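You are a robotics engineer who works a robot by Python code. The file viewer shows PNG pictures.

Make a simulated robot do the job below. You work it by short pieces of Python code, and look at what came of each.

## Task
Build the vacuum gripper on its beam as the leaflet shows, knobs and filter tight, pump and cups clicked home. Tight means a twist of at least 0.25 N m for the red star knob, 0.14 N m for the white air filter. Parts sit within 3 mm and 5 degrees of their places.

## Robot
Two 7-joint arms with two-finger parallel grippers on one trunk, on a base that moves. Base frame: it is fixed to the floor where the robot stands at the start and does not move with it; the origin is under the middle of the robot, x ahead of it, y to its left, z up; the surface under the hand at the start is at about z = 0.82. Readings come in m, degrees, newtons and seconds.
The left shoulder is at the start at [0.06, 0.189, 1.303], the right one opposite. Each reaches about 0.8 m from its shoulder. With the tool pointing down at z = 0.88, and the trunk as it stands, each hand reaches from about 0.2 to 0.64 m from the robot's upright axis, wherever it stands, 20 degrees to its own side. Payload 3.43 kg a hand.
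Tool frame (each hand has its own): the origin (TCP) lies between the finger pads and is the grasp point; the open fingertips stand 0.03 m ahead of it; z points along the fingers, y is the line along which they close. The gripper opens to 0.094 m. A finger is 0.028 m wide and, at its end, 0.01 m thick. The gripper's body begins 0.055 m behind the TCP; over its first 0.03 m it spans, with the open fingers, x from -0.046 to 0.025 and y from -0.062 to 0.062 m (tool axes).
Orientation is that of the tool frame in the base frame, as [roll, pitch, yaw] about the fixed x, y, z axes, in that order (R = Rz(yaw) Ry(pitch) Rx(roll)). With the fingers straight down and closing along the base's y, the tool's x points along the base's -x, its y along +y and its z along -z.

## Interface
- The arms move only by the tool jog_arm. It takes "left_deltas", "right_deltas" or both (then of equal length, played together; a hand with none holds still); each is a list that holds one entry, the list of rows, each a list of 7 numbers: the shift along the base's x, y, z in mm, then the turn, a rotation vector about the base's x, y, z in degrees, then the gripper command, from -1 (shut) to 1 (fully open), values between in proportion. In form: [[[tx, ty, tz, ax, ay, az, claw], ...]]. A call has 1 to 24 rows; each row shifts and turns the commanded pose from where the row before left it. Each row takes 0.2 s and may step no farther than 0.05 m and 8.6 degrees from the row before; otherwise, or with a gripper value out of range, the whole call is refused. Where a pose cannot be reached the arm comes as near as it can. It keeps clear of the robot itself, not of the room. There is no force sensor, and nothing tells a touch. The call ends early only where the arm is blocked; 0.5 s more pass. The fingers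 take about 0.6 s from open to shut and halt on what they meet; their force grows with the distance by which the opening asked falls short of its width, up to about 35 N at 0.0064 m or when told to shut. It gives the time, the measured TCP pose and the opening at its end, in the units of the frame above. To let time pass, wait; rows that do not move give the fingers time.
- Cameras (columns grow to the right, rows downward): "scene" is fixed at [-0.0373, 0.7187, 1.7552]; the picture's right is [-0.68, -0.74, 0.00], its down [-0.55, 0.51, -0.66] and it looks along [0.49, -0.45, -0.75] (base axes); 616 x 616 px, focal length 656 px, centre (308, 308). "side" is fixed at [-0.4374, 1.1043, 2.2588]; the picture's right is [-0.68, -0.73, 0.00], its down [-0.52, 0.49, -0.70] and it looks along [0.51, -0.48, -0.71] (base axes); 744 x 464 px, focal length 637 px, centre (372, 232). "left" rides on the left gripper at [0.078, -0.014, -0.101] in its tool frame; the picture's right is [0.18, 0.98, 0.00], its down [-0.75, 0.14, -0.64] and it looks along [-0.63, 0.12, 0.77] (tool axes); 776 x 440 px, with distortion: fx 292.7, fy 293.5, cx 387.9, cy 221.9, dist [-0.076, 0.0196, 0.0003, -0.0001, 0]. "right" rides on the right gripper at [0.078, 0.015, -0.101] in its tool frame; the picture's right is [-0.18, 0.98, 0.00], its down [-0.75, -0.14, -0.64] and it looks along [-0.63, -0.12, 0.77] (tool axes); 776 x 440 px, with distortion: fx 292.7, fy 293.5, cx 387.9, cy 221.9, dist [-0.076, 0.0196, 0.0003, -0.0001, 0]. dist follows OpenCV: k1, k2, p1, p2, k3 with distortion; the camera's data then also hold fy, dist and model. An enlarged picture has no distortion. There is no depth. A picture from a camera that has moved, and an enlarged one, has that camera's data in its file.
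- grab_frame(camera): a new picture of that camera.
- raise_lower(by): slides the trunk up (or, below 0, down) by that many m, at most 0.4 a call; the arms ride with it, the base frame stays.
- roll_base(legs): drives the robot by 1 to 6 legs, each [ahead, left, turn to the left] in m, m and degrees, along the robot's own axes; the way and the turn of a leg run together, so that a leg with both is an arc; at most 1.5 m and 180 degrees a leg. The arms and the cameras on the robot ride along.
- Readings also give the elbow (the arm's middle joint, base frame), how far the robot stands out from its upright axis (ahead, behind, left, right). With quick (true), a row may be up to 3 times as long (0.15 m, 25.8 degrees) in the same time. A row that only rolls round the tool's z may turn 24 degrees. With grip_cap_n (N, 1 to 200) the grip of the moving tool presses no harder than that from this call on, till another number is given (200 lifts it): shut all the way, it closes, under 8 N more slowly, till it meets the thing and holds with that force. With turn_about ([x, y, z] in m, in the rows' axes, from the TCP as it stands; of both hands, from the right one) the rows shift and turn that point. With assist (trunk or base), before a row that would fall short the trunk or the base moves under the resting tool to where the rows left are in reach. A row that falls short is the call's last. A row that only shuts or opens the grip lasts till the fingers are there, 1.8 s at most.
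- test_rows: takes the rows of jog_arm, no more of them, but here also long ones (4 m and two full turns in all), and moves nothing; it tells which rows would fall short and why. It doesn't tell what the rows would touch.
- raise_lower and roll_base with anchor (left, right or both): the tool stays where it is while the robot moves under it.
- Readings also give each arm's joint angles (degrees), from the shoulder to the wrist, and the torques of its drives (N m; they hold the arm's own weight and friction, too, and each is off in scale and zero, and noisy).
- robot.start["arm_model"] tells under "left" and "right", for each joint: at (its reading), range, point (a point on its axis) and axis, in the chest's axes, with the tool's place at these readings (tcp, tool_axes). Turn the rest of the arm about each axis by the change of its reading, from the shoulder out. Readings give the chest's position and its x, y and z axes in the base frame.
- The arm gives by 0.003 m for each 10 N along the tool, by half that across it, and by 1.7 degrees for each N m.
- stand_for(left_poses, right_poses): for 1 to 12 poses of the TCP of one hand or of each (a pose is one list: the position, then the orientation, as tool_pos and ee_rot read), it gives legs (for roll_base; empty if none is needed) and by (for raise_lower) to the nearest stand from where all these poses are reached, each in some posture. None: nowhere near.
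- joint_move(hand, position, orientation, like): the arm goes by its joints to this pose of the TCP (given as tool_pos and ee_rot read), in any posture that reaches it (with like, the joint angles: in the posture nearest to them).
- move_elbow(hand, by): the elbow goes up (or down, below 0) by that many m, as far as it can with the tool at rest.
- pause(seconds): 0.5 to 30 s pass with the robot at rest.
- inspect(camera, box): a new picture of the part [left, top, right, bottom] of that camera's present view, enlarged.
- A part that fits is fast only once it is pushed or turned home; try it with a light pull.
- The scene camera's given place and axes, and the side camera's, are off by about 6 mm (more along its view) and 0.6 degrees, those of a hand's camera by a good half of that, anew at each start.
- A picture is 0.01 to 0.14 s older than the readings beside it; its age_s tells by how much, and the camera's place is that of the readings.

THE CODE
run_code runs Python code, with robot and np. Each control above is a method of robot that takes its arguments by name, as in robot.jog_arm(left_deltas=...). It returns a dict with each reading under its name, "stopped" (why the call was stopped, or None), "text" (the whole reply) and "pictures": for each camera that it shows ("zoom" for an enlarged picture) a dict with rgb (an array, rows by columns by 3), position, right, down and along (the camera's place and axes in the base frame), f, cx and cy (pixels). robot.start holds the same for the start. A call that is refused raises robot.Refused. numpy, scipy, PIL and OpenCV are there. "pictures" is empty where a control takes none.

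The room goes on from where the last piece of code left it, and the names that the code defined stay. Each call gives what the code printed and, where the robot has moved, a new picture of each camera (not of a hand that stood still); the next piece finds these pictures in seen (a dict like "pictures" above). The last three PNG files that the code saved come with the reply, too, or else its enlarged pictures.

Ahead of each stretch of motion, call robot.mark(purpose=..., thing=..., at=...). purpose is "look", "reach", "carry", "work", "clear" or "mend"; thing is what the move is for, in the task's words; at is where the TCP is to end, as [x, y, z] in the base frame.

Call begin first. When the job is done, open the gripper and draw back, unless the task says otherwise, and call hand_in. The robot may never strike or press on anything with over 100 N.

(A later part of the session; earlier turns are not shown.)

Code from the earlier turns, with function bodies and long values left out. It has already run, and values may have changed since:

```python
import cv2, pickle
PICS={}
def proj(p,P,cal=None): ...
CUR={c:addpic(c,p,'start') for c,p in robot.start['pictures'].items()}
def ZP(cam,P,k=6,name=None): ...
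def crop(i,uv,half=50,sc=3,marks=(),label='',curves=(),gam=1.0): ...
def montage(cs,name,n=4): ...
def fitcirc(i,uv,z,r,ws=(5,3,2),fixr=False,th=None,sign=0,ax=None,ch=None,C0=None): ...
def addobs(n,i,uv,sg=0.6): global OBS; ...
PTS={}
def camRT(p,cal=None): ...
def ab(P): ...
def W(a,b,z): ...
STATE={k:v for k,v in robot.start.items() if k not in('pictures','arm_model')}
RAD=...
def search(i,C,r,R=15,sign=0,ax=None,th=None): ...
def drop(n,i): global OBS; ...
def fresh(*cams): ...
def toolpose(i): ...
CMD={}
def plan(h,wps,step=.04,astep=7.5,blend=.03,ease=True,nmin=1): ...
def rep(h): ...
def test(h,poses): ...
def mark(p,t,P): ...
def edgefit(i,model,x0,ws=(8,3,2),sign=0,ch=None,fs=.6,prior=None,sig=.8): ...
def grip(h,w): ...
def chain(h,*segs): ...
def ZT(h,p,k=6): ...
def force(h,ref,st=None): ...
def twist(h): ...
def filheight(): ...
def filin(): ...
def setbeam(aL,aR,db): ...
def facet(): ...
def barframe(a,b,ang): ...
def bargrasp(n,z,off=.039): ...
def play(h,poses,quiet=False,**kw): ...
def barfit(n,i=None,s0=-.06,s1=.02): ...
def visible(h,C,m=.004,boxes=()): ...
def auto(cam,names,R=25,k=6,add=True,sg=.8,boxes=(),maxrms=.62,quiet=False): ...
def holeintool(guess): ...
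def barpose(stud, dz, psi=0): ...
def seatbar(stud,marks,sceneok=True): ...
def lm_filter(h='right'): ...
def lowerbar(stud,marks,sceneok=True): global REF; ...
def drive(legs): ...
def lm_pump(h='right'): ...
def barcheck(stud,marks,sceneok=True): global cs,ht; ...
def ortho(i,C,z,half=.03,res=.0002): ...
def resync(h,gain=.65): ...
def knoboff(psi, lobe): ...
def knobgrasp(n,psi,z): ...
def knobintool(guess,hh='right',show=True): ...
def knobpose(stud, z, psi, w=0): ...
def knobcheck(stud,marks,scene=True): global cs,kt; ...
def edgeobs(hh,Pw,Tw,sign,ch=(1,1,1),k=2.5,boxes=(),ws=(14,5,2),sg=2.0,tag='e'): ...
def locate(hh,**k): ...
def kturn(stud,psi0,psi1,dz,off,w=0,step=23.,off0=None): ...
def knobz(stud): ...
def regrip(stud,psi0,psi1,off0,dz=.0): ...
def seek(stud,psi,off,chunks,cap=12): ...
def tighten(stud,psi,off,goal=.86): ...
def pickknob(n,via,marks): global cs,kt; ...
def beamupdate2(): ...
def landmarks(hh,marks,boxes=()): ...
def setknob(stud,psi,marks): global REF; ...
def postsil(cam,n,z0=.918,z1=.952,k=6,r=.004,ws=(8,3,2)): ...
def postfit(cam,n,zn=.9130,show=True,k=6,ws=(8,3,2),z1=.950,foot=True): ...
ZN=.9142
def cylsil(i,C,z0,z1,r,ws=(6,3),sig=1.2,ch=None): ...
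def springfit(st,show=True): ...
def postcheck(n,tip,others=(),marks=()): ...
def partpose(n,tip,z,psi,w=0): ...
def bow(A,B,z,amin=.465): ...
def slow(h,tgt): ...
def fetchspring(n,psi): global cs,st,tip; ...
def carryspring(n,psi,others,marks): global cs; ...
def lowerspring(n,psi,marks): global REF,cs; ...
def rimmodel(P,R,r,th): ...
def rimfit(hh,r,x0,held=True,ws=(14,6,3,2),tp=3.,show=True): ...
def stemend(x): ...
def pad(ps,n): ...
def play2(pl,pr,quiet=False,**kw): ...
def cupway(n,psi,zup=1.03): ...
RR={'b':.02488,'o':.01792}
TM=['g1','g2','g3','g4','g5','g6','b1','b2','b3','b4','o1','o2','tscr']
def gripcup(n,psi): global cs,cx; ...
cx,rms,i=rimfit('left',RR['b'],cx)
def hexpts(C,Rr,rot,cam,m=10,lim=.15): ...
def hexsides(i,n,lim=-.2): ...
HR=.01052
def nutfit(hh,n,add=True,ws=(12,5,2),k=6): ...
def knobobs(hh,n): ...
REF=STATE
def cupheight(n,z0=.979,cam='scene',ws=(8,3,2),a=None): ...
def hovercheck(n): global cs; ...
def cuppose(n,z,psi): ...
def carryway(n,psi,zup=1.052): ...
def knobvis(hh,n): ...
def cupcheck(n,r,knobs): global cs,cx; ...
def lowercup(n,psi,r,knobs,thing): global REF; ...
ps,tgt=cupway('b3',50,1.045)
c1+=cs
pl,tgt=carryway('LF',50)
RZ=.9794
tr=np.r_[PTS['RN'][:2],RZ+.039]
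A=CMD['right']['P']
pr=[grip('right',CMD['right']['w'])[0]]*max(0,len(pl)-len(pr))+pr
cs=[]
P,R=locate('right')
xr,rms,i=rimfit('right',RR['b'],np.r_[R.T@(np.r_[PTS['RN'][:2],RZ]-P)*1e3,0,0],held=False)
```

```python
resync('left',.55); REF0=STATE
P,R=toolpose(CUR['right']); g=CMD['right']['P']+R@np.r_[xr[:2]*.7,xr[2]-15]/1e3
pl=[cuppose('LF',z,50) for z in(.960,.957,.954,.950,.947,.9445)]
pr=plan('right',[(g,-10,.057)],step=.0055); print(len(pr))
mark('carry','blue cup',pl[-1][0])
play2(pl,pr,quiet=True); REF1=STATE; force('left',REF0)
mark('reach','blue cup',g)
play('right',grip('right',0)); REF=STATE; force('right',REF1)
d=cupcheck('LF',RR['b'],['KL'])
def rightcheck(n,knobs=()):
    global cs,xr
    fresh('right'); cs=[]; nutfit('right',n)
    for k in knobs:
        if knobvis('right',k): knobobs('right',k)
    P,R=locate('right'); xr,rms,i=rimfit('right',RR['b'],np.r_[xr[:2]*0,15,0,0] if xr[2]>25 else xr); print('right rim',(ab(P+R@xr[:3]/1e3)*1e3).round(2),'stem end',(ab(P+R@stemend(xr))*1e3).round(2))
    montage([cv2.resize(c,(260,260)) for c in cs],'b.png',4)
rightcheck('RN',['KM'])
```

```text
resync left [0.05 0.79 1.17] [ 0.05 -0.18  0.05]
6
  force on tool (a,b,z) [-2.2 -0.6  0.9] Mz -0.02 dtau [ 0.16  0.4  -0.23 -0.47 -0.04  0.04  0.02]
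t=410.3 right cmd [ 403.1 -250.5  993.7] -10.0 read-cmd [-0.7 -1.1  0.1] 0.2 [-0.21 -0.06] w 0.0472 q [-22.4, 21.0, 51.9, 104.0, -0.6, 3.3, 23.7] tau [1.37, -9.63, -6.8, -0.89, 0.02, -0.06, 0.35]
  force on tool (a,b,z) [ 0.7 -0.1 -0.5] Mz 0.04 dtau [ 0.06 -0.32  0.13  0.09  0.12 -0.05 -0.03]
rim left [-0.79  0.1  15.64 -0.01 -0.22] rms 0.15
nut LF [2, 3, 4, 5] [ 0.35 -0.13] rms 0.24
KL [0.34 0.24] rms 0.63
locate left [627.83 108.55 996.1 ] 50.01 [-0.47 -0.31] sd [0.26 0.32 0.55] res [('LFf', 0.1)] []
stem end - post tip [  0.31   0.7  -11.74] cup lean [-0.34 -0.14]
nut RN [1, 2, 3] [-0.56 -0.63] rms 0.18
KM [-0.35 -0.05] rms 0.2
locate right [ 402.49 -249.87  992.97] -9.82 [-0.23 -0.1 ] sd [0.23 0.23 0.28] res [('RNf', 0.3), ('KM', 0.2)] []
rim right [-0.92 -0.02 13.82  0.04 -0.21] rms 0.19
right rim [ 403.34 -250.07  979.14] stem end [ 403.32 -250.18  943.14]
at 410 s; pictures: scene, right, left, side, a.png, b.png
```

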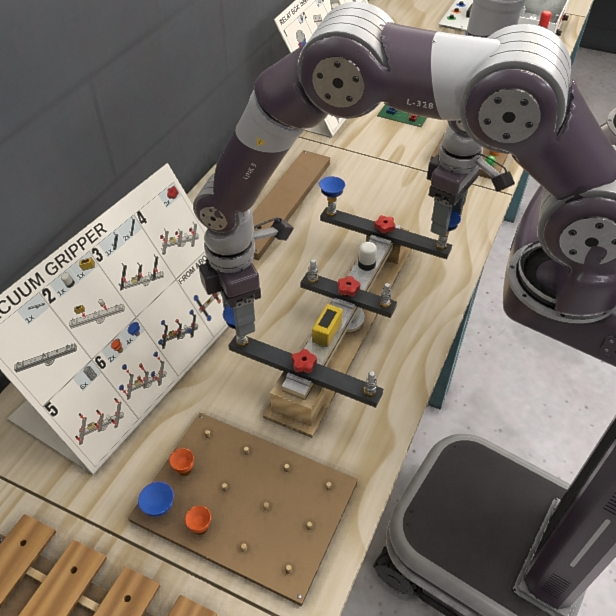

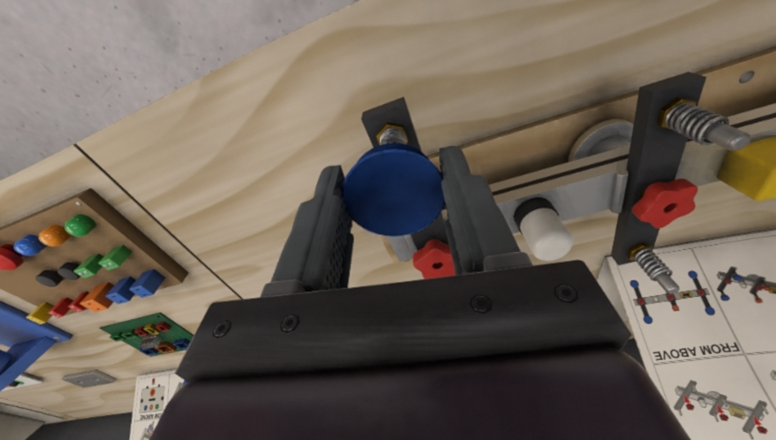

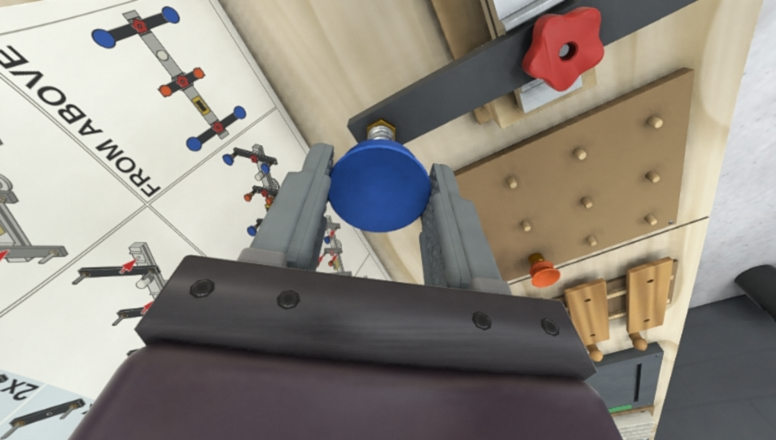

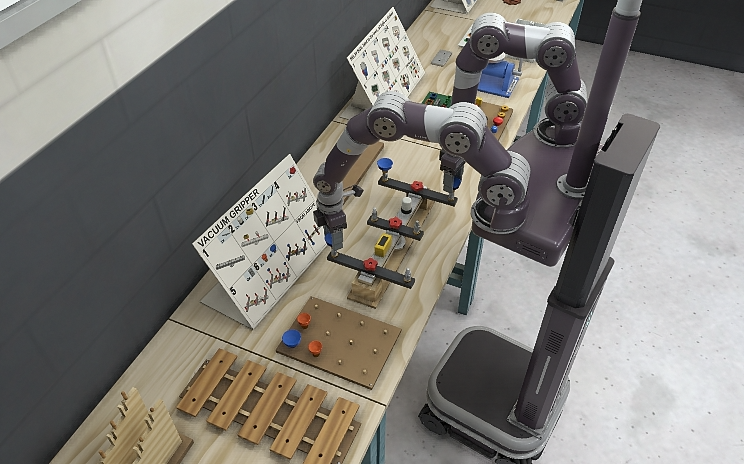

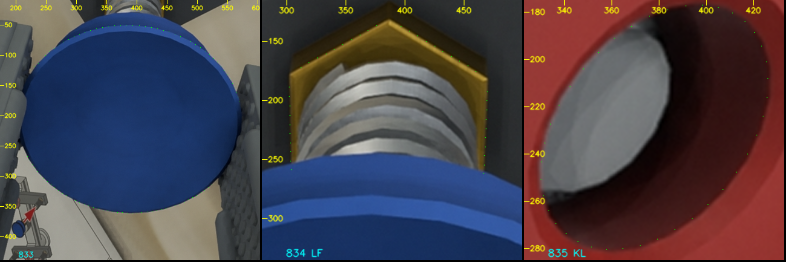

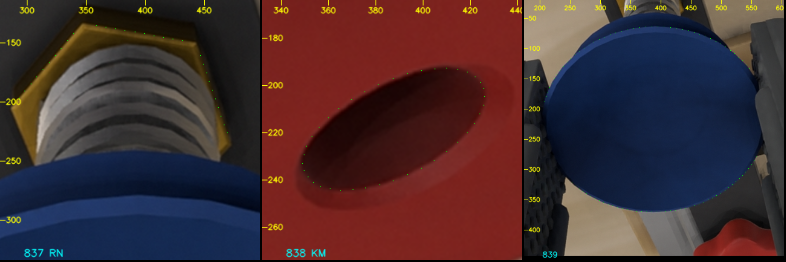

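```python
L0=dict(CMD['left']); R0=dict(CMD['right'])
def both(dl,dr,n=4):
    """heights relative to L0, R0 in mm"""
    a,b=CMD['left'],CMD['right']; out=[]
    for c,c0,d_ in((a,L0,dl),(b,R0,dr)):
        T=c0['P']+[0,0,d_/1e3]; out.append([(c['P']+(T-c['P'])*(k+1)/n,c['R'],c['w']) for k in range(n)])
    return out
def knobobs(hh,n):
    i=ZP(hh,PTS[n],6); uv=search(i,PTS[n],RAD[n],28); f=fitcirc(i,uv,PTS[n][2],RAD[n],ws=(2.5,2),fixr=True)
    if f['rms']<.8 and np.linalg.norm(f['C']-PTS[n])<.004: addobs(n,i,f['uv'],.8)
    cs.append(crop(i,f['uv'],half=55,sc=3,curves=[f['curve']],label=n)); print(n,((ab(f['C'])-ab(PTS[n]))*1e3).round(2)[:2],'rms',round(f['rms'],2)); return i,f
mark('work','blue cup',L0['P']-[0,0,.003])
play2(*both(-7.3,-6.0)); force('left',REF); force('right',REF)
d=cupcheck('LF',RR['b'],['KL']); rightcheck('RN',['KM'])
```

```text
t=411.3 left cmd [627.2 107.7 988.8] 50.0 read-cmd [-0.5  0.1  5.2] 0.1 [-0.26 -0.31] w 0.0479 q [15.6, 44.1, 32.3, 75.3, 0.5, 28.5, 43.0] tau [0.99, -10.26, -6.64, -1.95, -0.17, -0.13, -0.06]
t=411.3 right cmd [ 403.1 -250.5  987.7] -10.0 read-cmd [-1.5 -1.6  3.7] 0.2 [-0.1   0.02] w 0.0472 q [-22.3, 19.8, 53.6, 102.6, 0.6, 4.0, 22.5] tau [1.26, -5.97, -4.73, -0.67, -0.07, -0.07, 0.37]
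  force on tool (a,b,z) [-0.8 -1.8 10.7] Mz 0.0 dtau [ 0.75  4.9   2.87  1.54 -0.1   0.   -0.01]
  force on tool (a,b,z) [-1.7 -0.5 12.9] Mz -0.03 dtau [-0.11  3.66  2.07  0.22 -0.09 -0.01  0.02]
rim left [-0.86  0.08 15.75 -0.01 -0.63] rms 0.22
nut LF [2, 3, 4, 5] [1.08 0.43] rms 0.21
KL [1.33 0.59] rms 0.52
locate left [627.39 108.14 993.67] 50.08 [-0.29 -0.29] sd [0.25 0.22 0.17] res [('LFf', 0.1), ('KL', 0.1)] []
stem end - post tip [  0.26   0.55 -14.28] cup lean [0.11 0.2 ]
nut RN [1, 2, 3] [-0.46 -1.01] rms 0.05
KM [-0.46 -0.44] rms 0.23
locate right [ 402.32 -250.2   991.44] -9.78 [-0.08  0.08] sd [0.23 0.23 0.28] res [('RNf', 0.3), ('KM', 0.2)] []
rim right [-0.89 -0.   13.76  0.05 -0.19] rms 0.19
right rim [ 403.18 -250.34  977.68] stem end [ 403.24 -250.34  941.68]
at 411 s; pictures: scene, side, a.png, b.png
```

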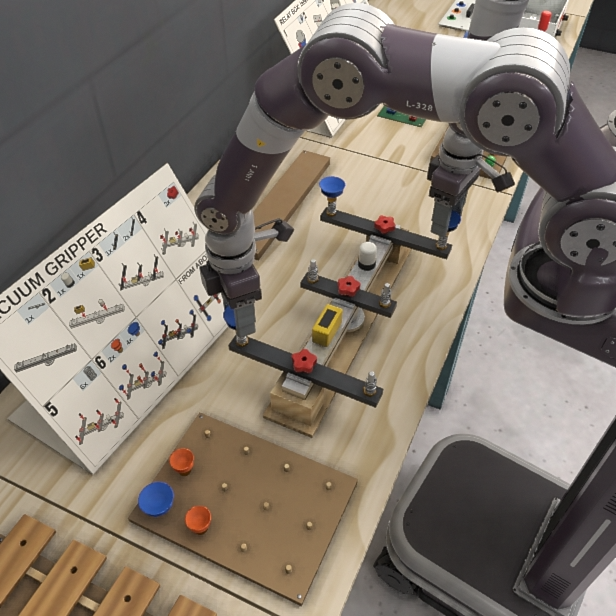

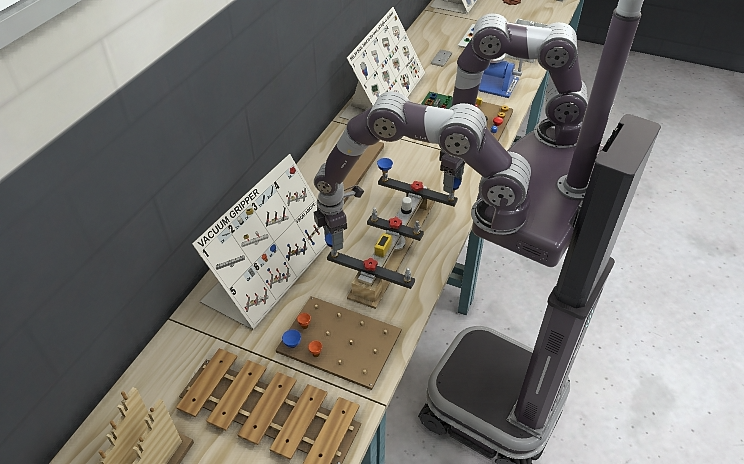

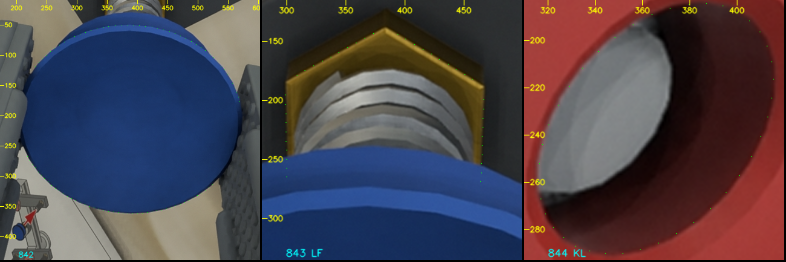

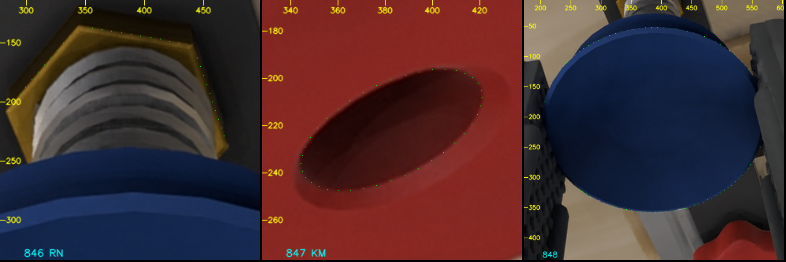

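```python
play2(*both(-11.5,-10.0,3)); force('left',REF); force('right',REF)
d=cupcheck('LF',RR['b'],['KL']); rightcheck('RN',['KM'])
```

```text
t=412.1 left cmd [627.2 107.7 984.6] 50.0 read-cmd [-0.5  0.1  9.4] 0.1 [-0.19 -0.23] w 0.0479 q [15.5, 44.7, 32.1, 74.7, 0.3, 28.8, 43.3] tau [0.06, -5.62, -3.6, -0.53, -0.2, -0.3, 0.02]
t=412.1 right cmd [ 403.1 -250.5  983.7] -10.0 read-cmd [-1.5 -1.6  7.7] 0.2 [-0. -0.] w 0.0472 q [-22.2, 20.3, 53.4, 102.2, 0.7, 4.2, 22.2] tau [1.36, -2.9, -2.25, -0.85, -0.04, -0.37, 0.36]
  force on tool (a,b,z) [-2.   0.  21.6] Mz -0.05 dtau [-0.18  9.54  5.91  2.96 -0.13 -0.17  0.07]
  force on tool (a,b,z) [-3.8 -0.7 27.1] Mz -0.02 dtau [-0.01  6.73  4.55  0.04 -0.06 -0.31  0.01]
rim left [-0.81  0.09 15.66  0.01 -0.49] rms 0.16
nut LF [2, 3, 4, 5] [1.11 0.43] rms 0.04
KL [1.33 0.6 ] rms 0.5
locate left [627.38 108.1  993.66] 50.1 [-0.2  -0.22] sd [0.24 0.22 0.17] res [('LFf', 0.1), ('KL', 0.1)] []
stem end - post tip [  0.24   0.47 -14.2 ] cup lean [0.12 0.15]
nut RN [1, 2, 3] [-0.5  -0.96] rms 0.18
KM [-0.53 -0.42] rms 0.28
locate right [ 402.27 -250.19  991.34] -9.77 [-0.    0.06] sd [0.23 0.23 0.28] res [('RNf', 0.3), ('KM', 0.1)] []
rim right [-0.9  -0.01 13.77  0.04 -0.19] rms 0.19
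right rim [ 403.15 -250.34  977.57] stem end [ 403.26 -250.35  941.57]
at 412 s; pictures: scene, side, a.png, b.png
```

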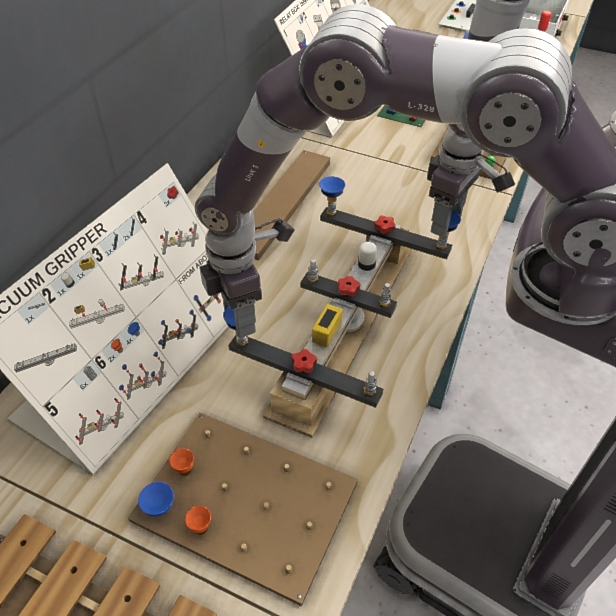

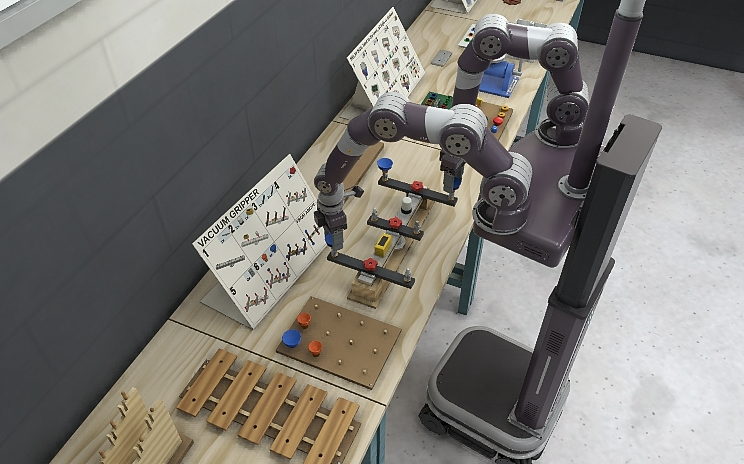

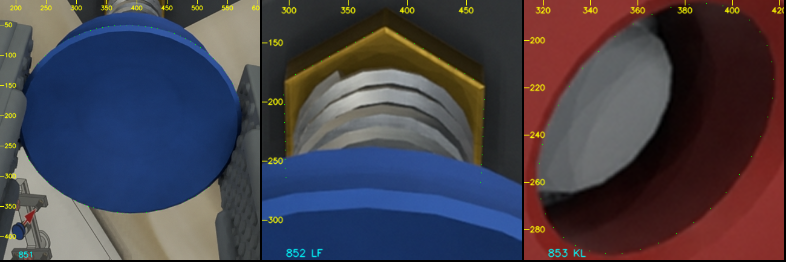

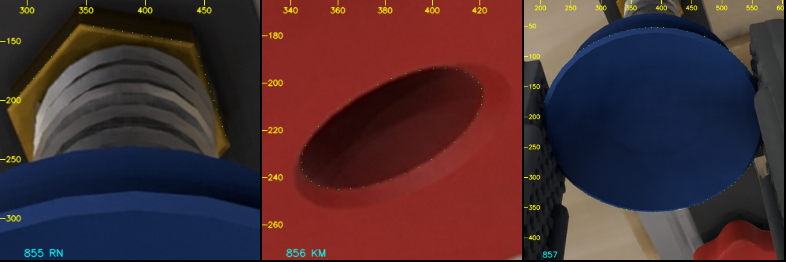

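```python
pl,pr=both(-2.6,-1.8,3)
pl.append((L0['P']+[0,0,-.0002],L0['R'],0)); pr.append((R0['P']+[0,0,.0005],R0['R'],0))
play2(pl,pr); force('left',REF); force('right',REF)
d=cupcheck('LF',RR['b'],['KL']); rightcheck('RN',['KM'])
```

```text
t=413.3 left cmd [627.2 107.7 995.9] 50.0 read-cmd [ 0.   0.2 -2.2] 0.2 [-0.41 -0.18] w 0.0479 q [15.5, 43.5, 32.5, 75.9, 0.3, 28.4, 43.4] tau [-0.57, -17.09, -9.9, -3.03, 0.09, 0.47, -0.03]
t=413.3 right cmd [ 403.1 -250.5  994.2] -10.0 read-cmd [ 0.1 -2.2 -1.4] 0.3 [-0.3   0.05] w 0.0472 q [-22.2, 19.4, 53.5, 103.1, 0.5, 4.3, 22.4] tau [0.47, -11.55, -9.26, -2.28, 0.04, -0.46, 0.34]
  force on tool (a,b,z) [ 3.6  2.3 -6.3] Mz -0.02 dtau [-0.81 -1.93 -0.39  0.46  0.16  0.6   0.02]
  force on tool (a,b,z) [-1.9 -3.8 -5.6] Mz -0.02 dtau [-0.9  -1.92 -2.46 -1.39  0.02 -0.4  -0.01]
rim left [-0.83  0.08 15.69  0.01 -0.56] rms 0.19
nut LF [2, 3, 4, 5] [ 0.11 -1.01] rms 0.13
KL [ 0.64 -0.96] rms 0.48
locate left [627.7  108.09 993.44] 50.16 [-0.45 -0.18] sd [0.25 0.22 0.17] res [('LFf', 0.1), ('KL', 0.1)] []
stem end - post tip [  0.39   0.54 -14.45] cup lean [-0.08  0.24]
nut RN [1, 2, 3] [0.2  0.32] rms 0.15
KM [ 0.35 -1.48] rms 0.19
locate right [ 403.14 -251.76  992.76] -9.39 [-0.4   0.03] sd [0.26 0.24 0.31] res [('RNf', 0.4), ('KM', 0.8)] []
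rim right [-0.9  -0.01 13.8   0.   -0.23] rms 0.2
right rim [ 403.93 -251.92  978.95] stem end [ 403.83 -251.92  942.95]
at 413 s; pictures: scene, side, a.png, b.png
```

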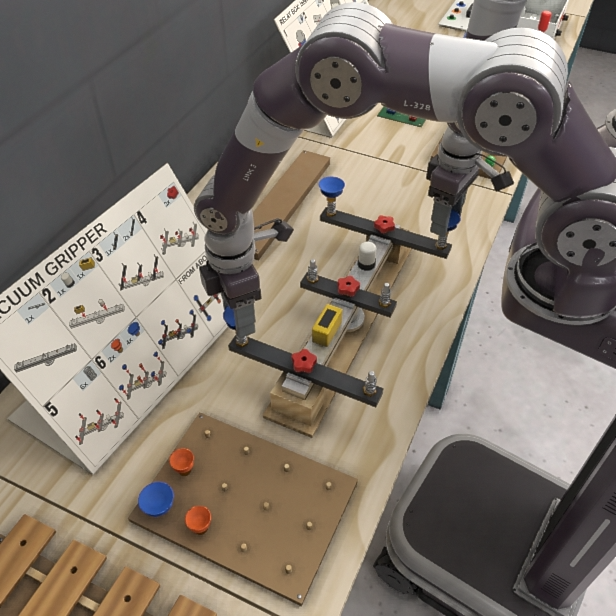

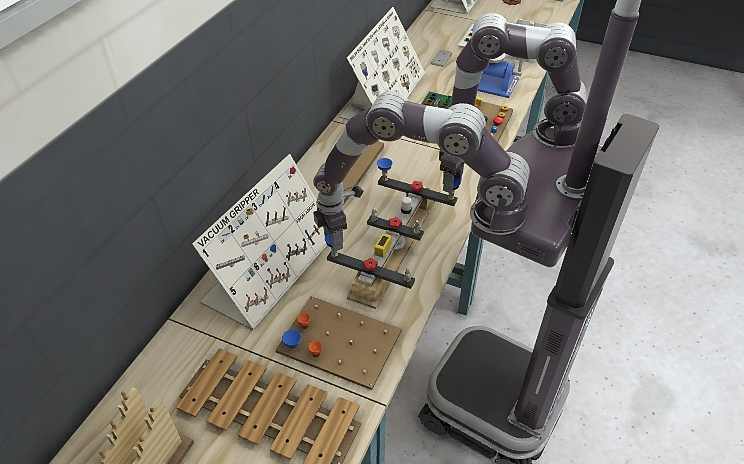

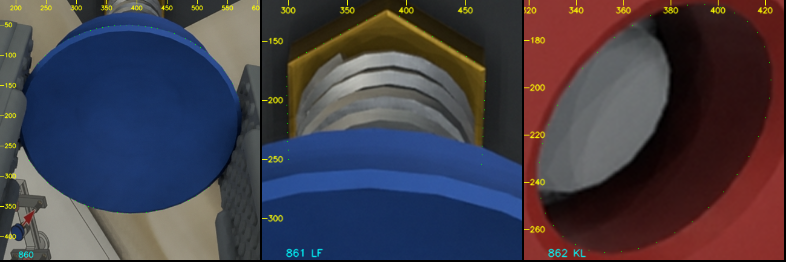

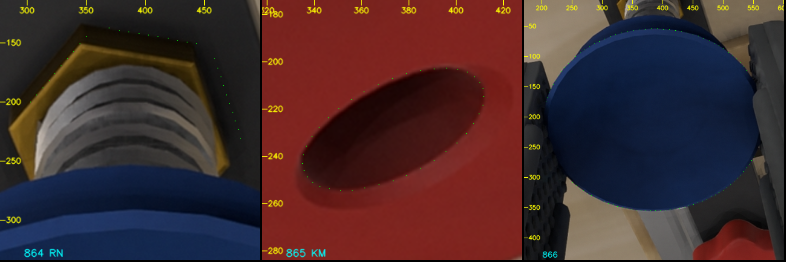

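```python
drop('RNf',864); cs=[]
P,R=locate('right'); nutfit('right','RN',ws=(24,10,5,2)); P,R=locate('right'); print('stem end',(ab(P+R@stemend(xr))*1e3).round(2))
def nutz(n,cam='scene'):
    Cn=np.r_[PTS[n][:2],ZN]; i=ZP(cam,Cn+[0,0,.035],6); t=camRT(PICS[i])[1]-Cn; a0=np.arctan2(t[1],t[0]); w=np.array([-np.sin(a0),np.cos(a0),0]); sd=hexsides(i,n,.05)
    y,rms2,q2=edgefit(i,lambda y:hexpts(Cn+[0,0,y[0]/1e3]+w*y[1]/1e3,HR,0,sd),[0,0],ws=(7,3,2),ch=[1,.5,-1.5],sign=1)
    cs.append(crop(i,proj(i,Cn+[0,0,.01]),half=80,sc=2,curves=[q2],label=n)); print(n,'nut dz,lat',y.round(2),round(rms2,2)); return y
for n in ['RN','RF','MN','MF','LN','LF']: nutz(n)
montage([cv2.resize(c,(300,300)) for c in cs],'a.png',4)
```

```text
locate right [ 402.78 -251.09  992.25] -9.6 [-0.4   0.09] sd [0.44 0.55 0.45] res [('KM', 0.2)] []
nut RN [1, 2, 3] [ 0.39 -0.98] rms 0.21
locate right [ 402.73 -250.34  991.52] -9.76 [-0.4   0.15] sd [0.27 0.24 0.3 ] res [('KM', 0.5), ('RNf', 0.6)] []
stem end [ 403.41 -250.4   941.71]
RN nut dz,lat [ 0.62 -0.6 ] 0.11
RF nut dz,lat [-0.96 -0.59] 0.03
MN nut dz,lat [ 0.26 -0.32] 0.05
MF nut dz,lat [-0.94 -0.42] 0.1
LN nut dz,lat [ 0.53 -0.06] 0.0
LF nut dz,lat [-0.78 -0.11] 0.08
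at 413 s; pictures: a.png
```

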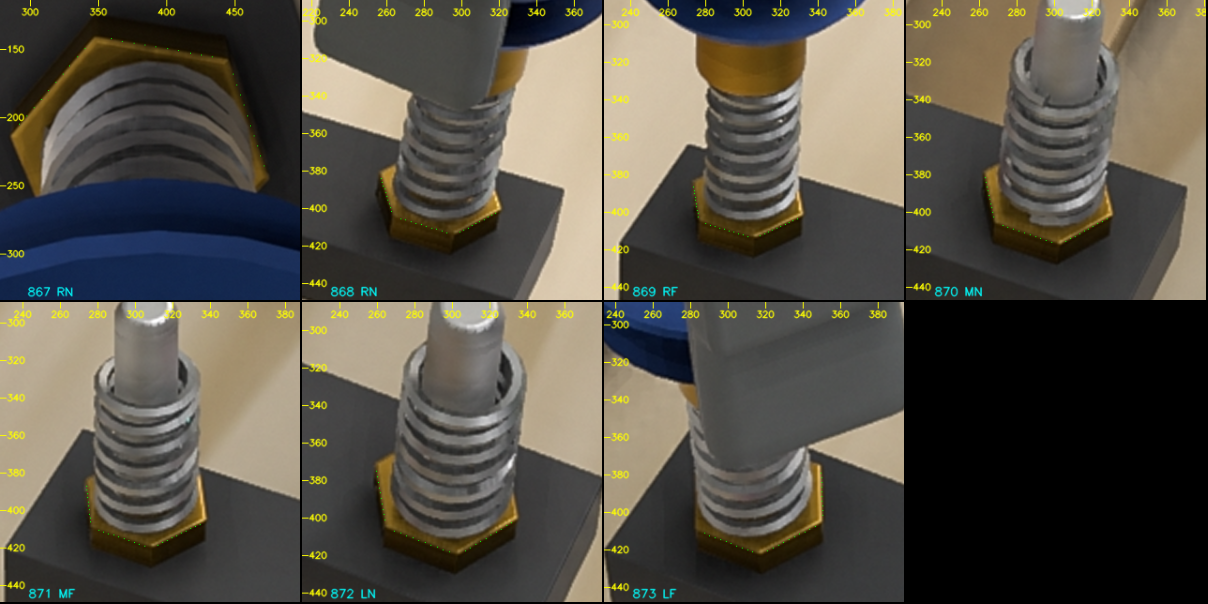

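```python
play2(*both(-2.6,-1.9,1),quiet=True); REFR=STATE; R0=dict(CMD['right'])
mark('clear','blue cup',CMD['left']['P']+[0,0,.04])
play('left',grip('left',.062),quiet=True)
ps,tgt=cupway('o1',50,1.045); test('left',ps); print(np.array([(ab(p[0])*1e3).round(0) for p in ps]))
mark('reach','orange cup',tgt)
play('left',ps); rep('right'); force('right',REF); RR['o']=.01798
for k,n in(('g7','b1'),('g8','b2'),('g9','b3')): pass
hovercheck('o1'); c1=cs
fresh('scene'); cs=[]
for n in ['RN','MN','LN']: nutz(n)
montage([cv2.resize(c,(300,300)) for c in c1+cs],'b.png',4)
```

```text
14 rows: every row is in reach
[[ 627.  108. 1014.]
 [ 627.  121. 1040.]
 [ 625.  156. 1045.]
 [ 624.  194. 1045.]
 [ 623.  231. 1045.]
 [ 621.  269. 1045.]
 [ 620.  296. 1031.]
 [ 620.  309.  997.]
 [ 620.  314.  961.]
 [ 620.  314.  932.]
 [ 620.  314.  919.]
 [ 620.  314.  915.]
 [ 620.  314.  911.]
 [ 620.  314.  907.]]
t=417.5 left cmd [619.7 314.2 907.3] 50.0 read-cmd [ 0.7 -0.2 -0.7] 0.0 [ 0.09 -0.21] w 0.0476 q [40.5, 68.5, 26.2, 49.3, 0.4, 35.9, 18.2] tau [-0.33, -17.1, -9.33, -3.51, -0.04, -0.13, 0.01]
t=417.5 right cmd [ 403.1 -250.5  991.8] -10.0 read-cmd [ 0.1 -2.2  0.9] 0.3 [-0.31 -0.05] w 0.0472 q [-22.2, 20.1, 52.3, 103.7, 0.3, 4.2, 22.6] tau [0.68, -9.81, -8.78, -2.29, 0.09, -0.44, 0.39]
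  force on tool (a,b,z) [-3.3 -3.5 -0.4] Mz 0.03 dtau [-0.69 -0.18 -1.98 -1.4   0.07 -0.38  0.04]
left g3#875 rms 0.56 d[ 2.1 -0.8]; g5#876 rms 0.45 d[ 2.6 -0.7]; o1#877 rms 0.73 d[1.7 0.1]; o2#878 rms 0.31 d[ 1.9 -0.7]
locate left [619.46 315.13 906.48] 50.02 [-0.1  -0.13] sd [0.3  0.26 0.25] res [('g3', 4.2), ('g5', 4.2), ('o1', 2.3), ('o2', 0.2)] []
rim left [-0.36 -0.52 39.48 -0.17 -0.29] rms 0.23
expected [ 0.45 -0.76 38.2 ]
Traceback (most recent call last):
  File "code146", line 8, in <module>
    hovercheck('o1'); c1=cs
    ~~~~~~~~~~^^^^^^
  File "code136", line 6, in hovercheck
    assert np.abs(x[:3]-e).max()<1.2 and np.hypot(*x[:2])<3.5 and rms<.6
           ^^^^^^^^^^^^^^^^^^^^^^^^^^^^^^^^^^^^^^^^^^^^^^^^^^^^^^^^^^^^^
AssertionError
at 417 s; pictures: scene, left, side, 1225_zoom.png, 1226_zoom.png, 1227_zoom.png
```

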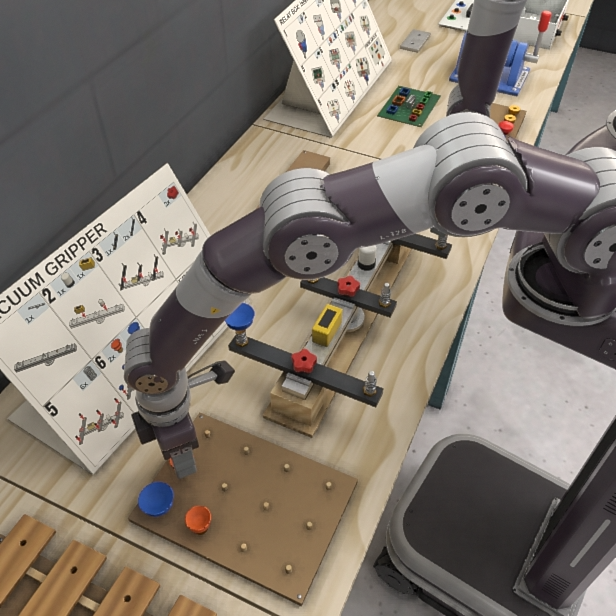

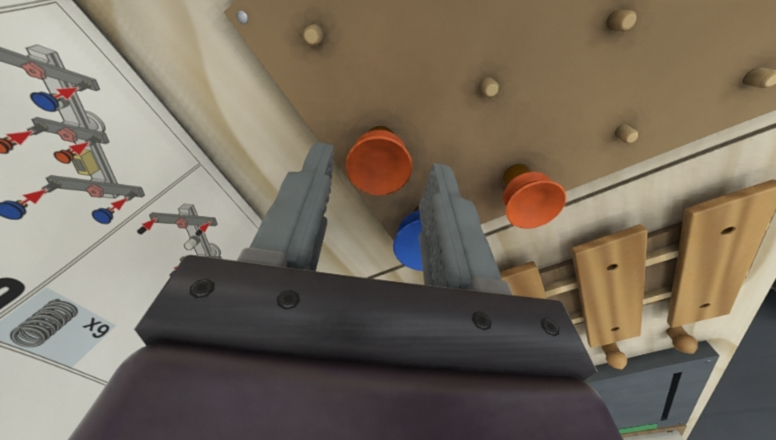

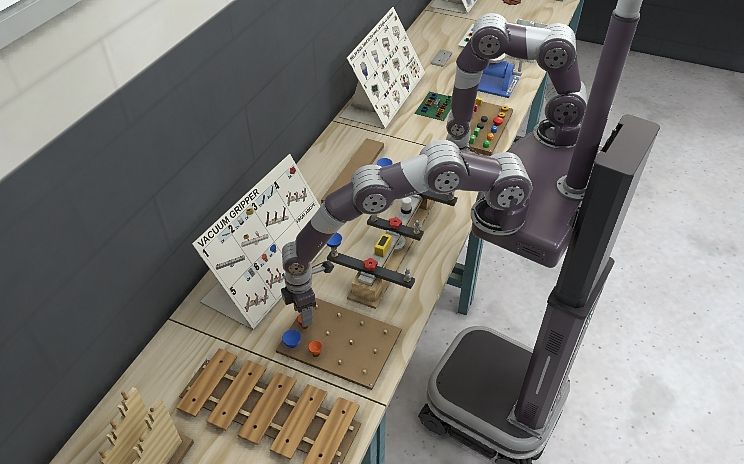

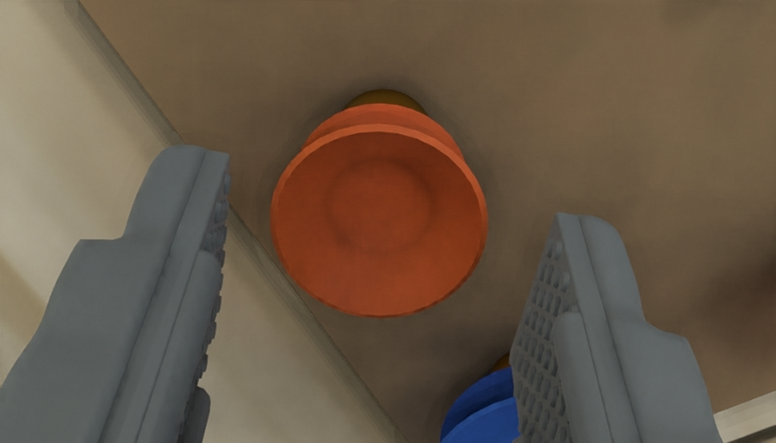

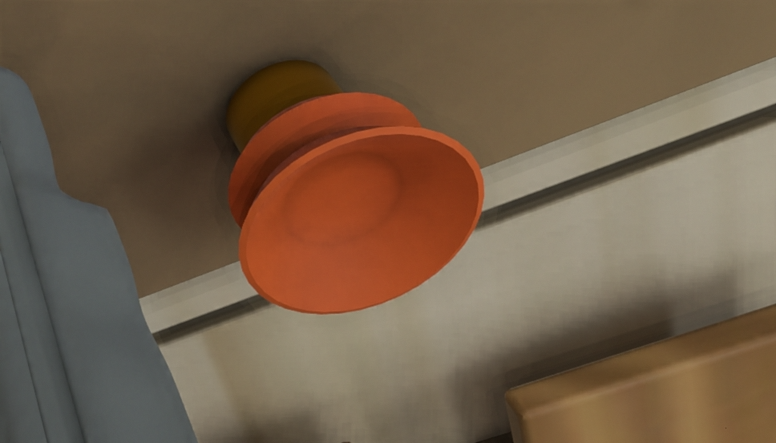

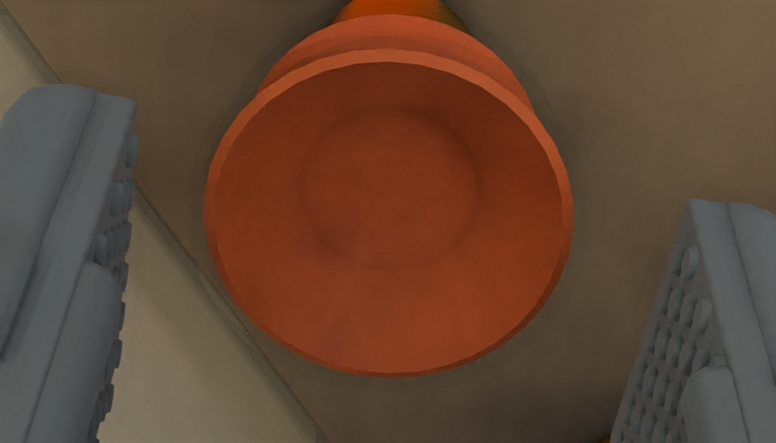

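```python
RR['o']=.01795
def gripcup2(n,psi,x0=None):
    global cs,cx
    r=RR[n[0]]; fresh('left'); P,R=toolpose(CUR['left']); cs=[]
    x,rms,i=rimfit('left',r,np.r_[R.T@(PTS[n]-P)*1e3,0,0],held=False,ws=(24,12,5,2)); assert rms<.5 and np.hypot(*x[:2])<4 and abs(x[2]-39)<3
    g=CMD['left']['P']+R@np.r_[x[:2]*.75,x[2]-15]/1e3
    play('left',chain('left',lambda:plan('left',[(g,psi,2*RAD[n]+.007)],step=.009),lambda:grip('left',0))); fresh('left')
    if n in TM: TM.remove(n)
    cx,rms,i=rimfit('left',r,[0,0,15,0,0],ws=(20,10,5,2)); assert rms<.5; print('stem end',(stemend(cx)*1e3).round(2))
    P,R=toolpose(CUR['left']); Pe=PTS[n]-R@(cx[:3]/1e3); print('by cup - cmd',(ab(Pe-CMD['left']['P'])*1e3).round(2)); CMD['left']['P']=CMD['left']['P']+(Pe-CMD['left']['P'])*[.4,.4,.7]
gripcup2('o1',50)
montage(cs,'b.png',2)
```

```text
rim left [-0.21 -0.54 39.22 -0.17 -0.23] rms 0.22
t=419.2 left cmd [620.  314.  883.1] 50.0 read-cmd [-0.3  1.1 -0.7] 0.1 [-0.12 -0.29] w 0.0338 q [40.5, 74.1, 24.3, 45.3, 0.4, 36.5, 18.2] tau [0.09, -16.86, -9.46, -4.17, 0.0, -0.11, -0.04]
rim left [-3.07  0.42 20.44  2.16 -0.83] rms 0.28
stem end [-3.59 -0.94 56.41]
by cup - cmd [-1.95 -2.31  5.67]
at 419 s; pictures: scene, left, side, b.png
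```

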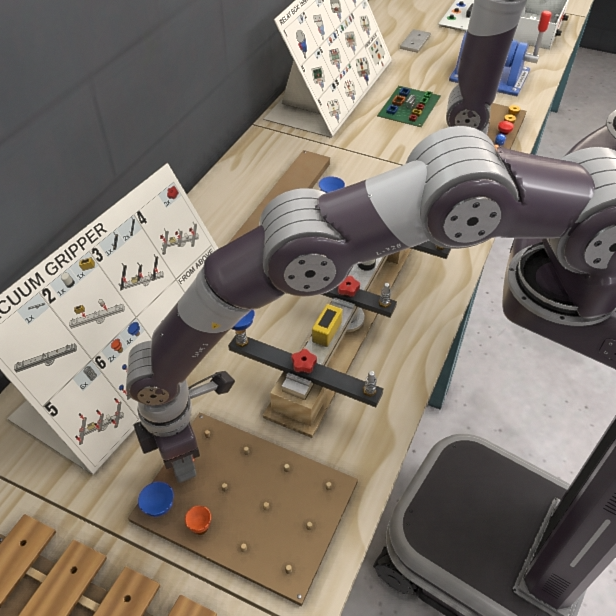

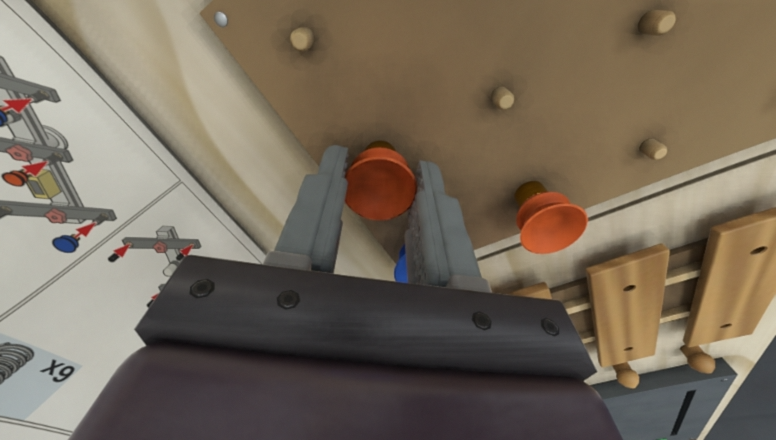

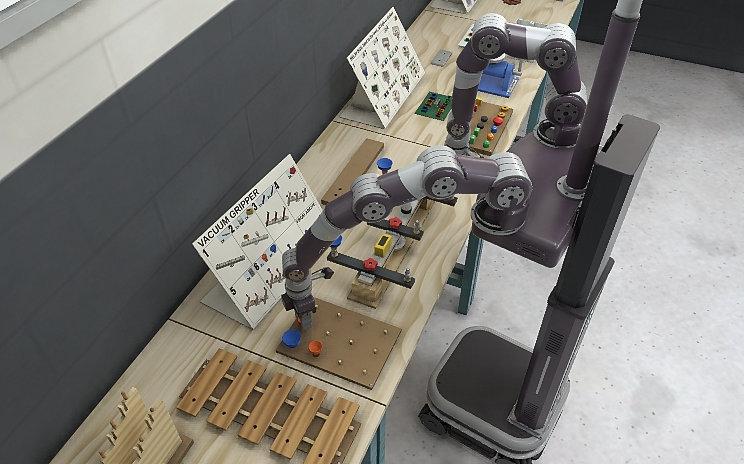

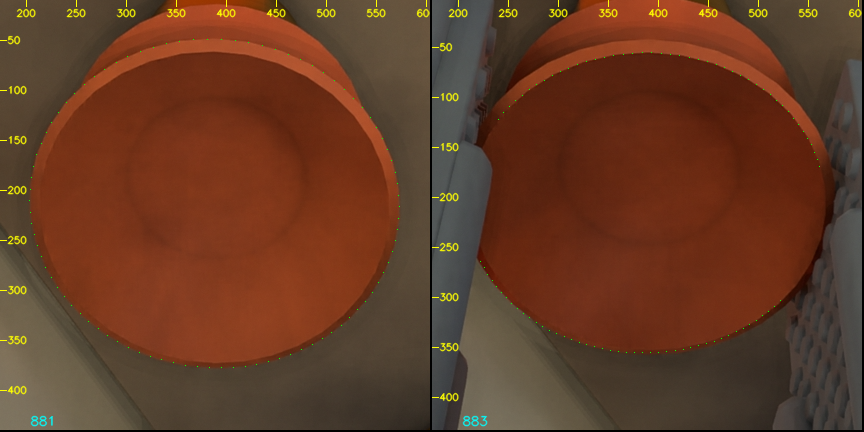

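```python
CMD['left']['P']=CMD['left']['P']-(W(-1.95e-3,-2.31e-3,5.67e-3)-W(0,0,0))*[.4,.4,.7]; print(ab(CMD['left']['P'])*1e3)
def rimfit(hh,r,x0,held=True,ws=(14,6,3,2),tp=3.,show=True):
    P,R=toolpose(CUR[hh]); x0=np.array(x0,float); d=np.linalg.norm(P+R@x0[:3]/1e3-PICS[CUR[hh]]['position'])
    i=ZT(hh,x0[:3]/1e3,min(6,185/(r*293/d)))
    a=np.r_[np.linspace(-62,62,45),np.linspace(118,242,45)] if held else np.arange(0,360,4.)
    m=rimmodel(P,R,r,np.radians(a))
    kw=dict(ch=[1,0,-.6],sign=1) if r<.02 else {}
    x,rms,q=edgefit(i,m,x0,ws=ws,prior=lambda x:(x[3:]-x0[3:])/tp,**kw)
    if show: cs.append(cv2.resize(crop(i,proj(i,P+R@x[:3]/1e3),half=215,sc=1,curves=[q]),(430,430)))
    print('rim',hh,x.round(2),'rms',round(rms,2)); return x,rms,i
cs=[]; cx,rms,i=rimfit('left',RR['o'],[0,0,14.5,0,0],ws=(16,8,4,2)); print((stemend(cx)*1e3).round(2))
montage(cs,'b.png',2)
```

```text
[620.046  314.0206 883.0791]
rim left [-2.    0.19 17.44  2.64 -4.22] rms 0.22
[-4.65 -1.47 53.3 ]
at 419 s; pictures: b.png
```

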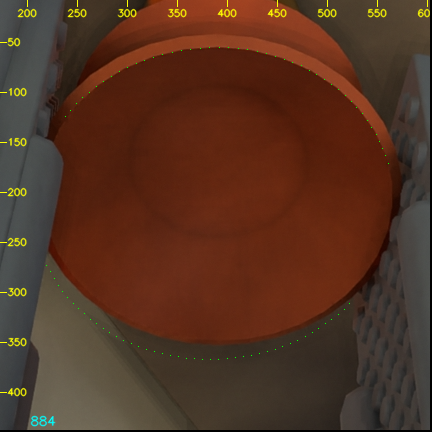

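```python
def rimfit(hh,r,x0,held=True,ws=(14,6,3,2),tp=3.,show=True):
    P,R=toolpose(CUR[hh]); x0=np.array(x0,float); d=np.linalg.norm(P+R@x0[:3]/1e3-PICS[CUR[hh]]['position'])
    i=ZT(hh,x0[:3]/1e3,min(6,185/(r*293/d)))
    a=np.r_[np.linspace(-62,62,45),np.linspace(118,242,45)] if held else np.arange(0,360,4.)
    m=rimmodel(P,R,r,np.radians(a))
    kw=dict(ch=[1,0,-.6],sign=-1) if r<.02 else {}
    x,rms,q=edgefit(i,m,x0,ws=ws,prior=lambda x:(x[3:]-x0[3:])/tp,**kw)
    if show: cs.append(cv2.resize(crop(i,proj(i,P+R@x[:3]/1e3),half=215,sc=1,curves=[q]),(430,430)))
    print('rim',hh,x.round(2),'rms',round(rms,2)); return x,rms,i
cs=[]; cx,rms,i=rimfit('left',RR['o'],[0,0,14.5,0,0],ws=(16,8,4,2)); print((stemend(cx)*1e3).round(2))
montage(cs,'b.png',2)
```

```text
rim left [ 0.92  0.05 15.39  0.59 -0.39] rms 0.24
[ 0.67 -0.32 51.39]
at 419 s; pictures: b.png
```

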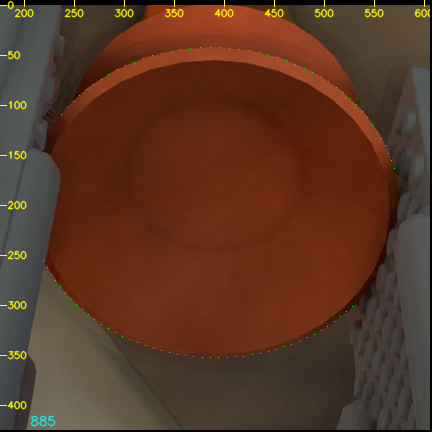

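```python
ps,tgt=carryway('MF',50); test('left',ps)
mark('carry','orange cup',tgt)
play('left',ps); rep('right'); d=cupcheck('MF',RR['o'],['KM'])
c1=cs; cs=[]
for n in ['RN','MN','LN','LF']: nutz(n)
cupheight('LF',.9777)
montage([cv2.resize(c,(260,260)) for c in cs],'b.png',5)
```

```text
21 rows: every row is in reach
t=423.7 left cmd [ 584.   -69.5 1014.9] 50.0 read-cmd [-0.8  0.4  1.6] 0.1 [-0.67  0.3 ] w 0.0338 q [-9.4, 34.5, 38.4, 79.8, 0.0, 28.0, 68.5] tau [-0.14, -13.2, -9.43, -3.6, -0.01, -0.09, 0.0]
t=423.7 right cmd [ 403.1 -250.5  991.8] -10.0 read-cmd [ 0.1 -2.2  0.9] 0.3 [-0.31 -0.05] w 0.0472 q [-22.3, 20.1, 52.2, 103.6, 0.3, 4.3, 22.7] tau [1.45, -10.23, -8.17, -2.26, -0.07, -0.54, 0.37]
rim left [ 0.57  0.04 16.17  1.38  0.03] rms 0.38
nut MF [2, 3, 4, 5] [0.88 1.29] rms 0.4
KM [1.37 0.82] rms 0.46
locate left [ 583.78  -69.   1016.29] 50.03 [-0.72  0.25] sd [0.27 0.27 0.36] res [('MFf', 1.2), ('KM', 1.4)] []
stem end - post tip [0.19 0.45 7.93] cup lean [ 0.32 -0.66]
RN nut dz,lat [ 0.43 -0.64] 0.2
MN nut dz,lat [ 0.08 -0.41] 0.15
LN nut dz,lat [ 0.33 -0.1 ] 0.04
LF nut dz,lat [-0.83 -0.17] 0.13
LF scene rim z 978.26 lat -0.43 rms 0.34 | nut z 913.37 lat -0.18 0.07 | rim over nut 64.88
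at 424 s; pictures: scene, left, side, a.png, b.png
```

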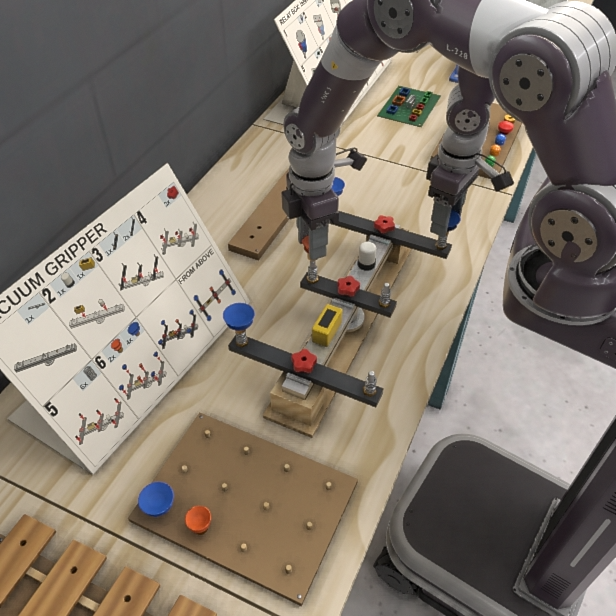

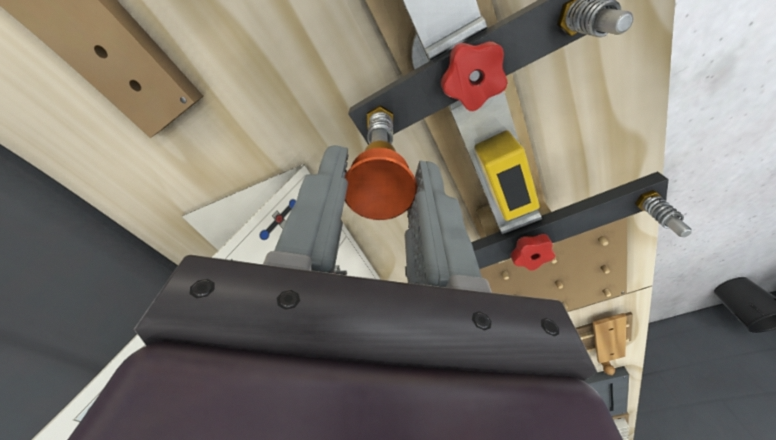

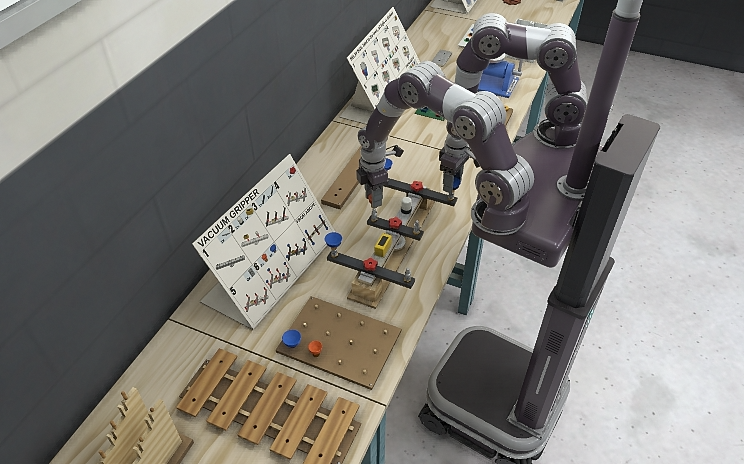

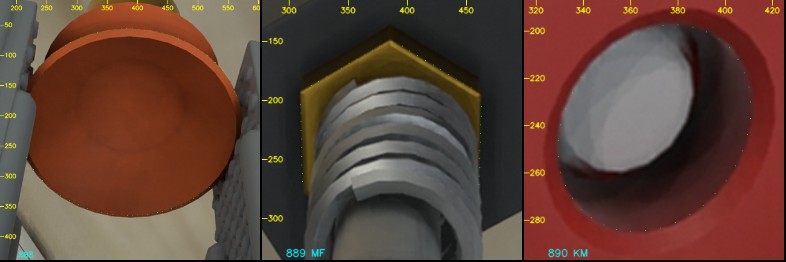

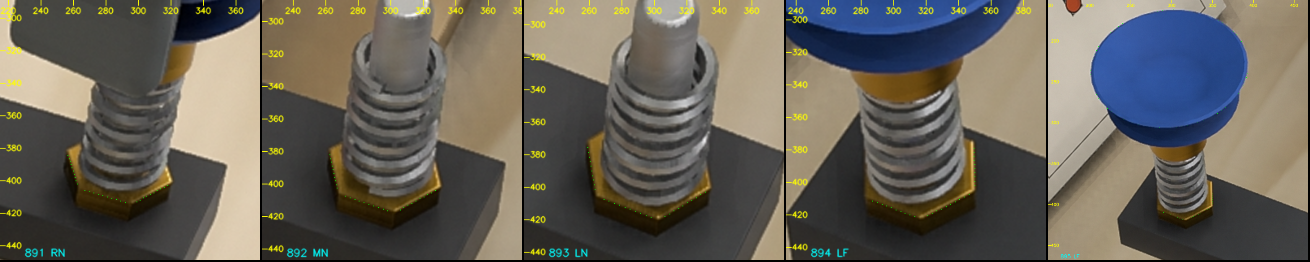

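```python
cx=np.array([.75,.05,15.8,.9,-.2])
d,F=lowercup('MF',50,RR['o'],['KM'],'orange cup')
```

```text
resync left [-0.24  0.55  1.41] [0.16 0.08 0.02]
t=425.4 left cmd [583.9 -69.8 996.6] 50.0 read-cmd [ 1.  -0.9 -0.3] 0.0 [-0.75  0.5 ] w 0.0338 q [-9.8, 37.6, 38.7, 77.9, -0.5, 26.6, 69.4] tau [-1.6, -13.31, -9.6, -3.83, 0.33, -0.41, -0.01]
  force on tool (a,b,z) [0.7 3.6 0.8] Mz 0.01 dtau [-1.46 -0.11 -0.17 -0.23  0.34 -0.32 -0.01]
rim left [ 0.57  0.03 16.19  1.62 -0.4 ] rms 0.39
nut MF [2, 3, 4, 5] [0.65 1.13] rms 0.28
KM [0.99 0.81] rms 0.57
locate left [583.96 -70.39 997.16] 50.01 [-0.78  0.5 ] sd [0.25 0.24 0.3 ] res [('MFf', 0.6), ('KM', 0.9)] []
stem end - post tip [  0.6   -0.62 -11.22] cup lean [ 0.72 -0.23]
at 425 s; pictures: scene, left, side, a.png
```

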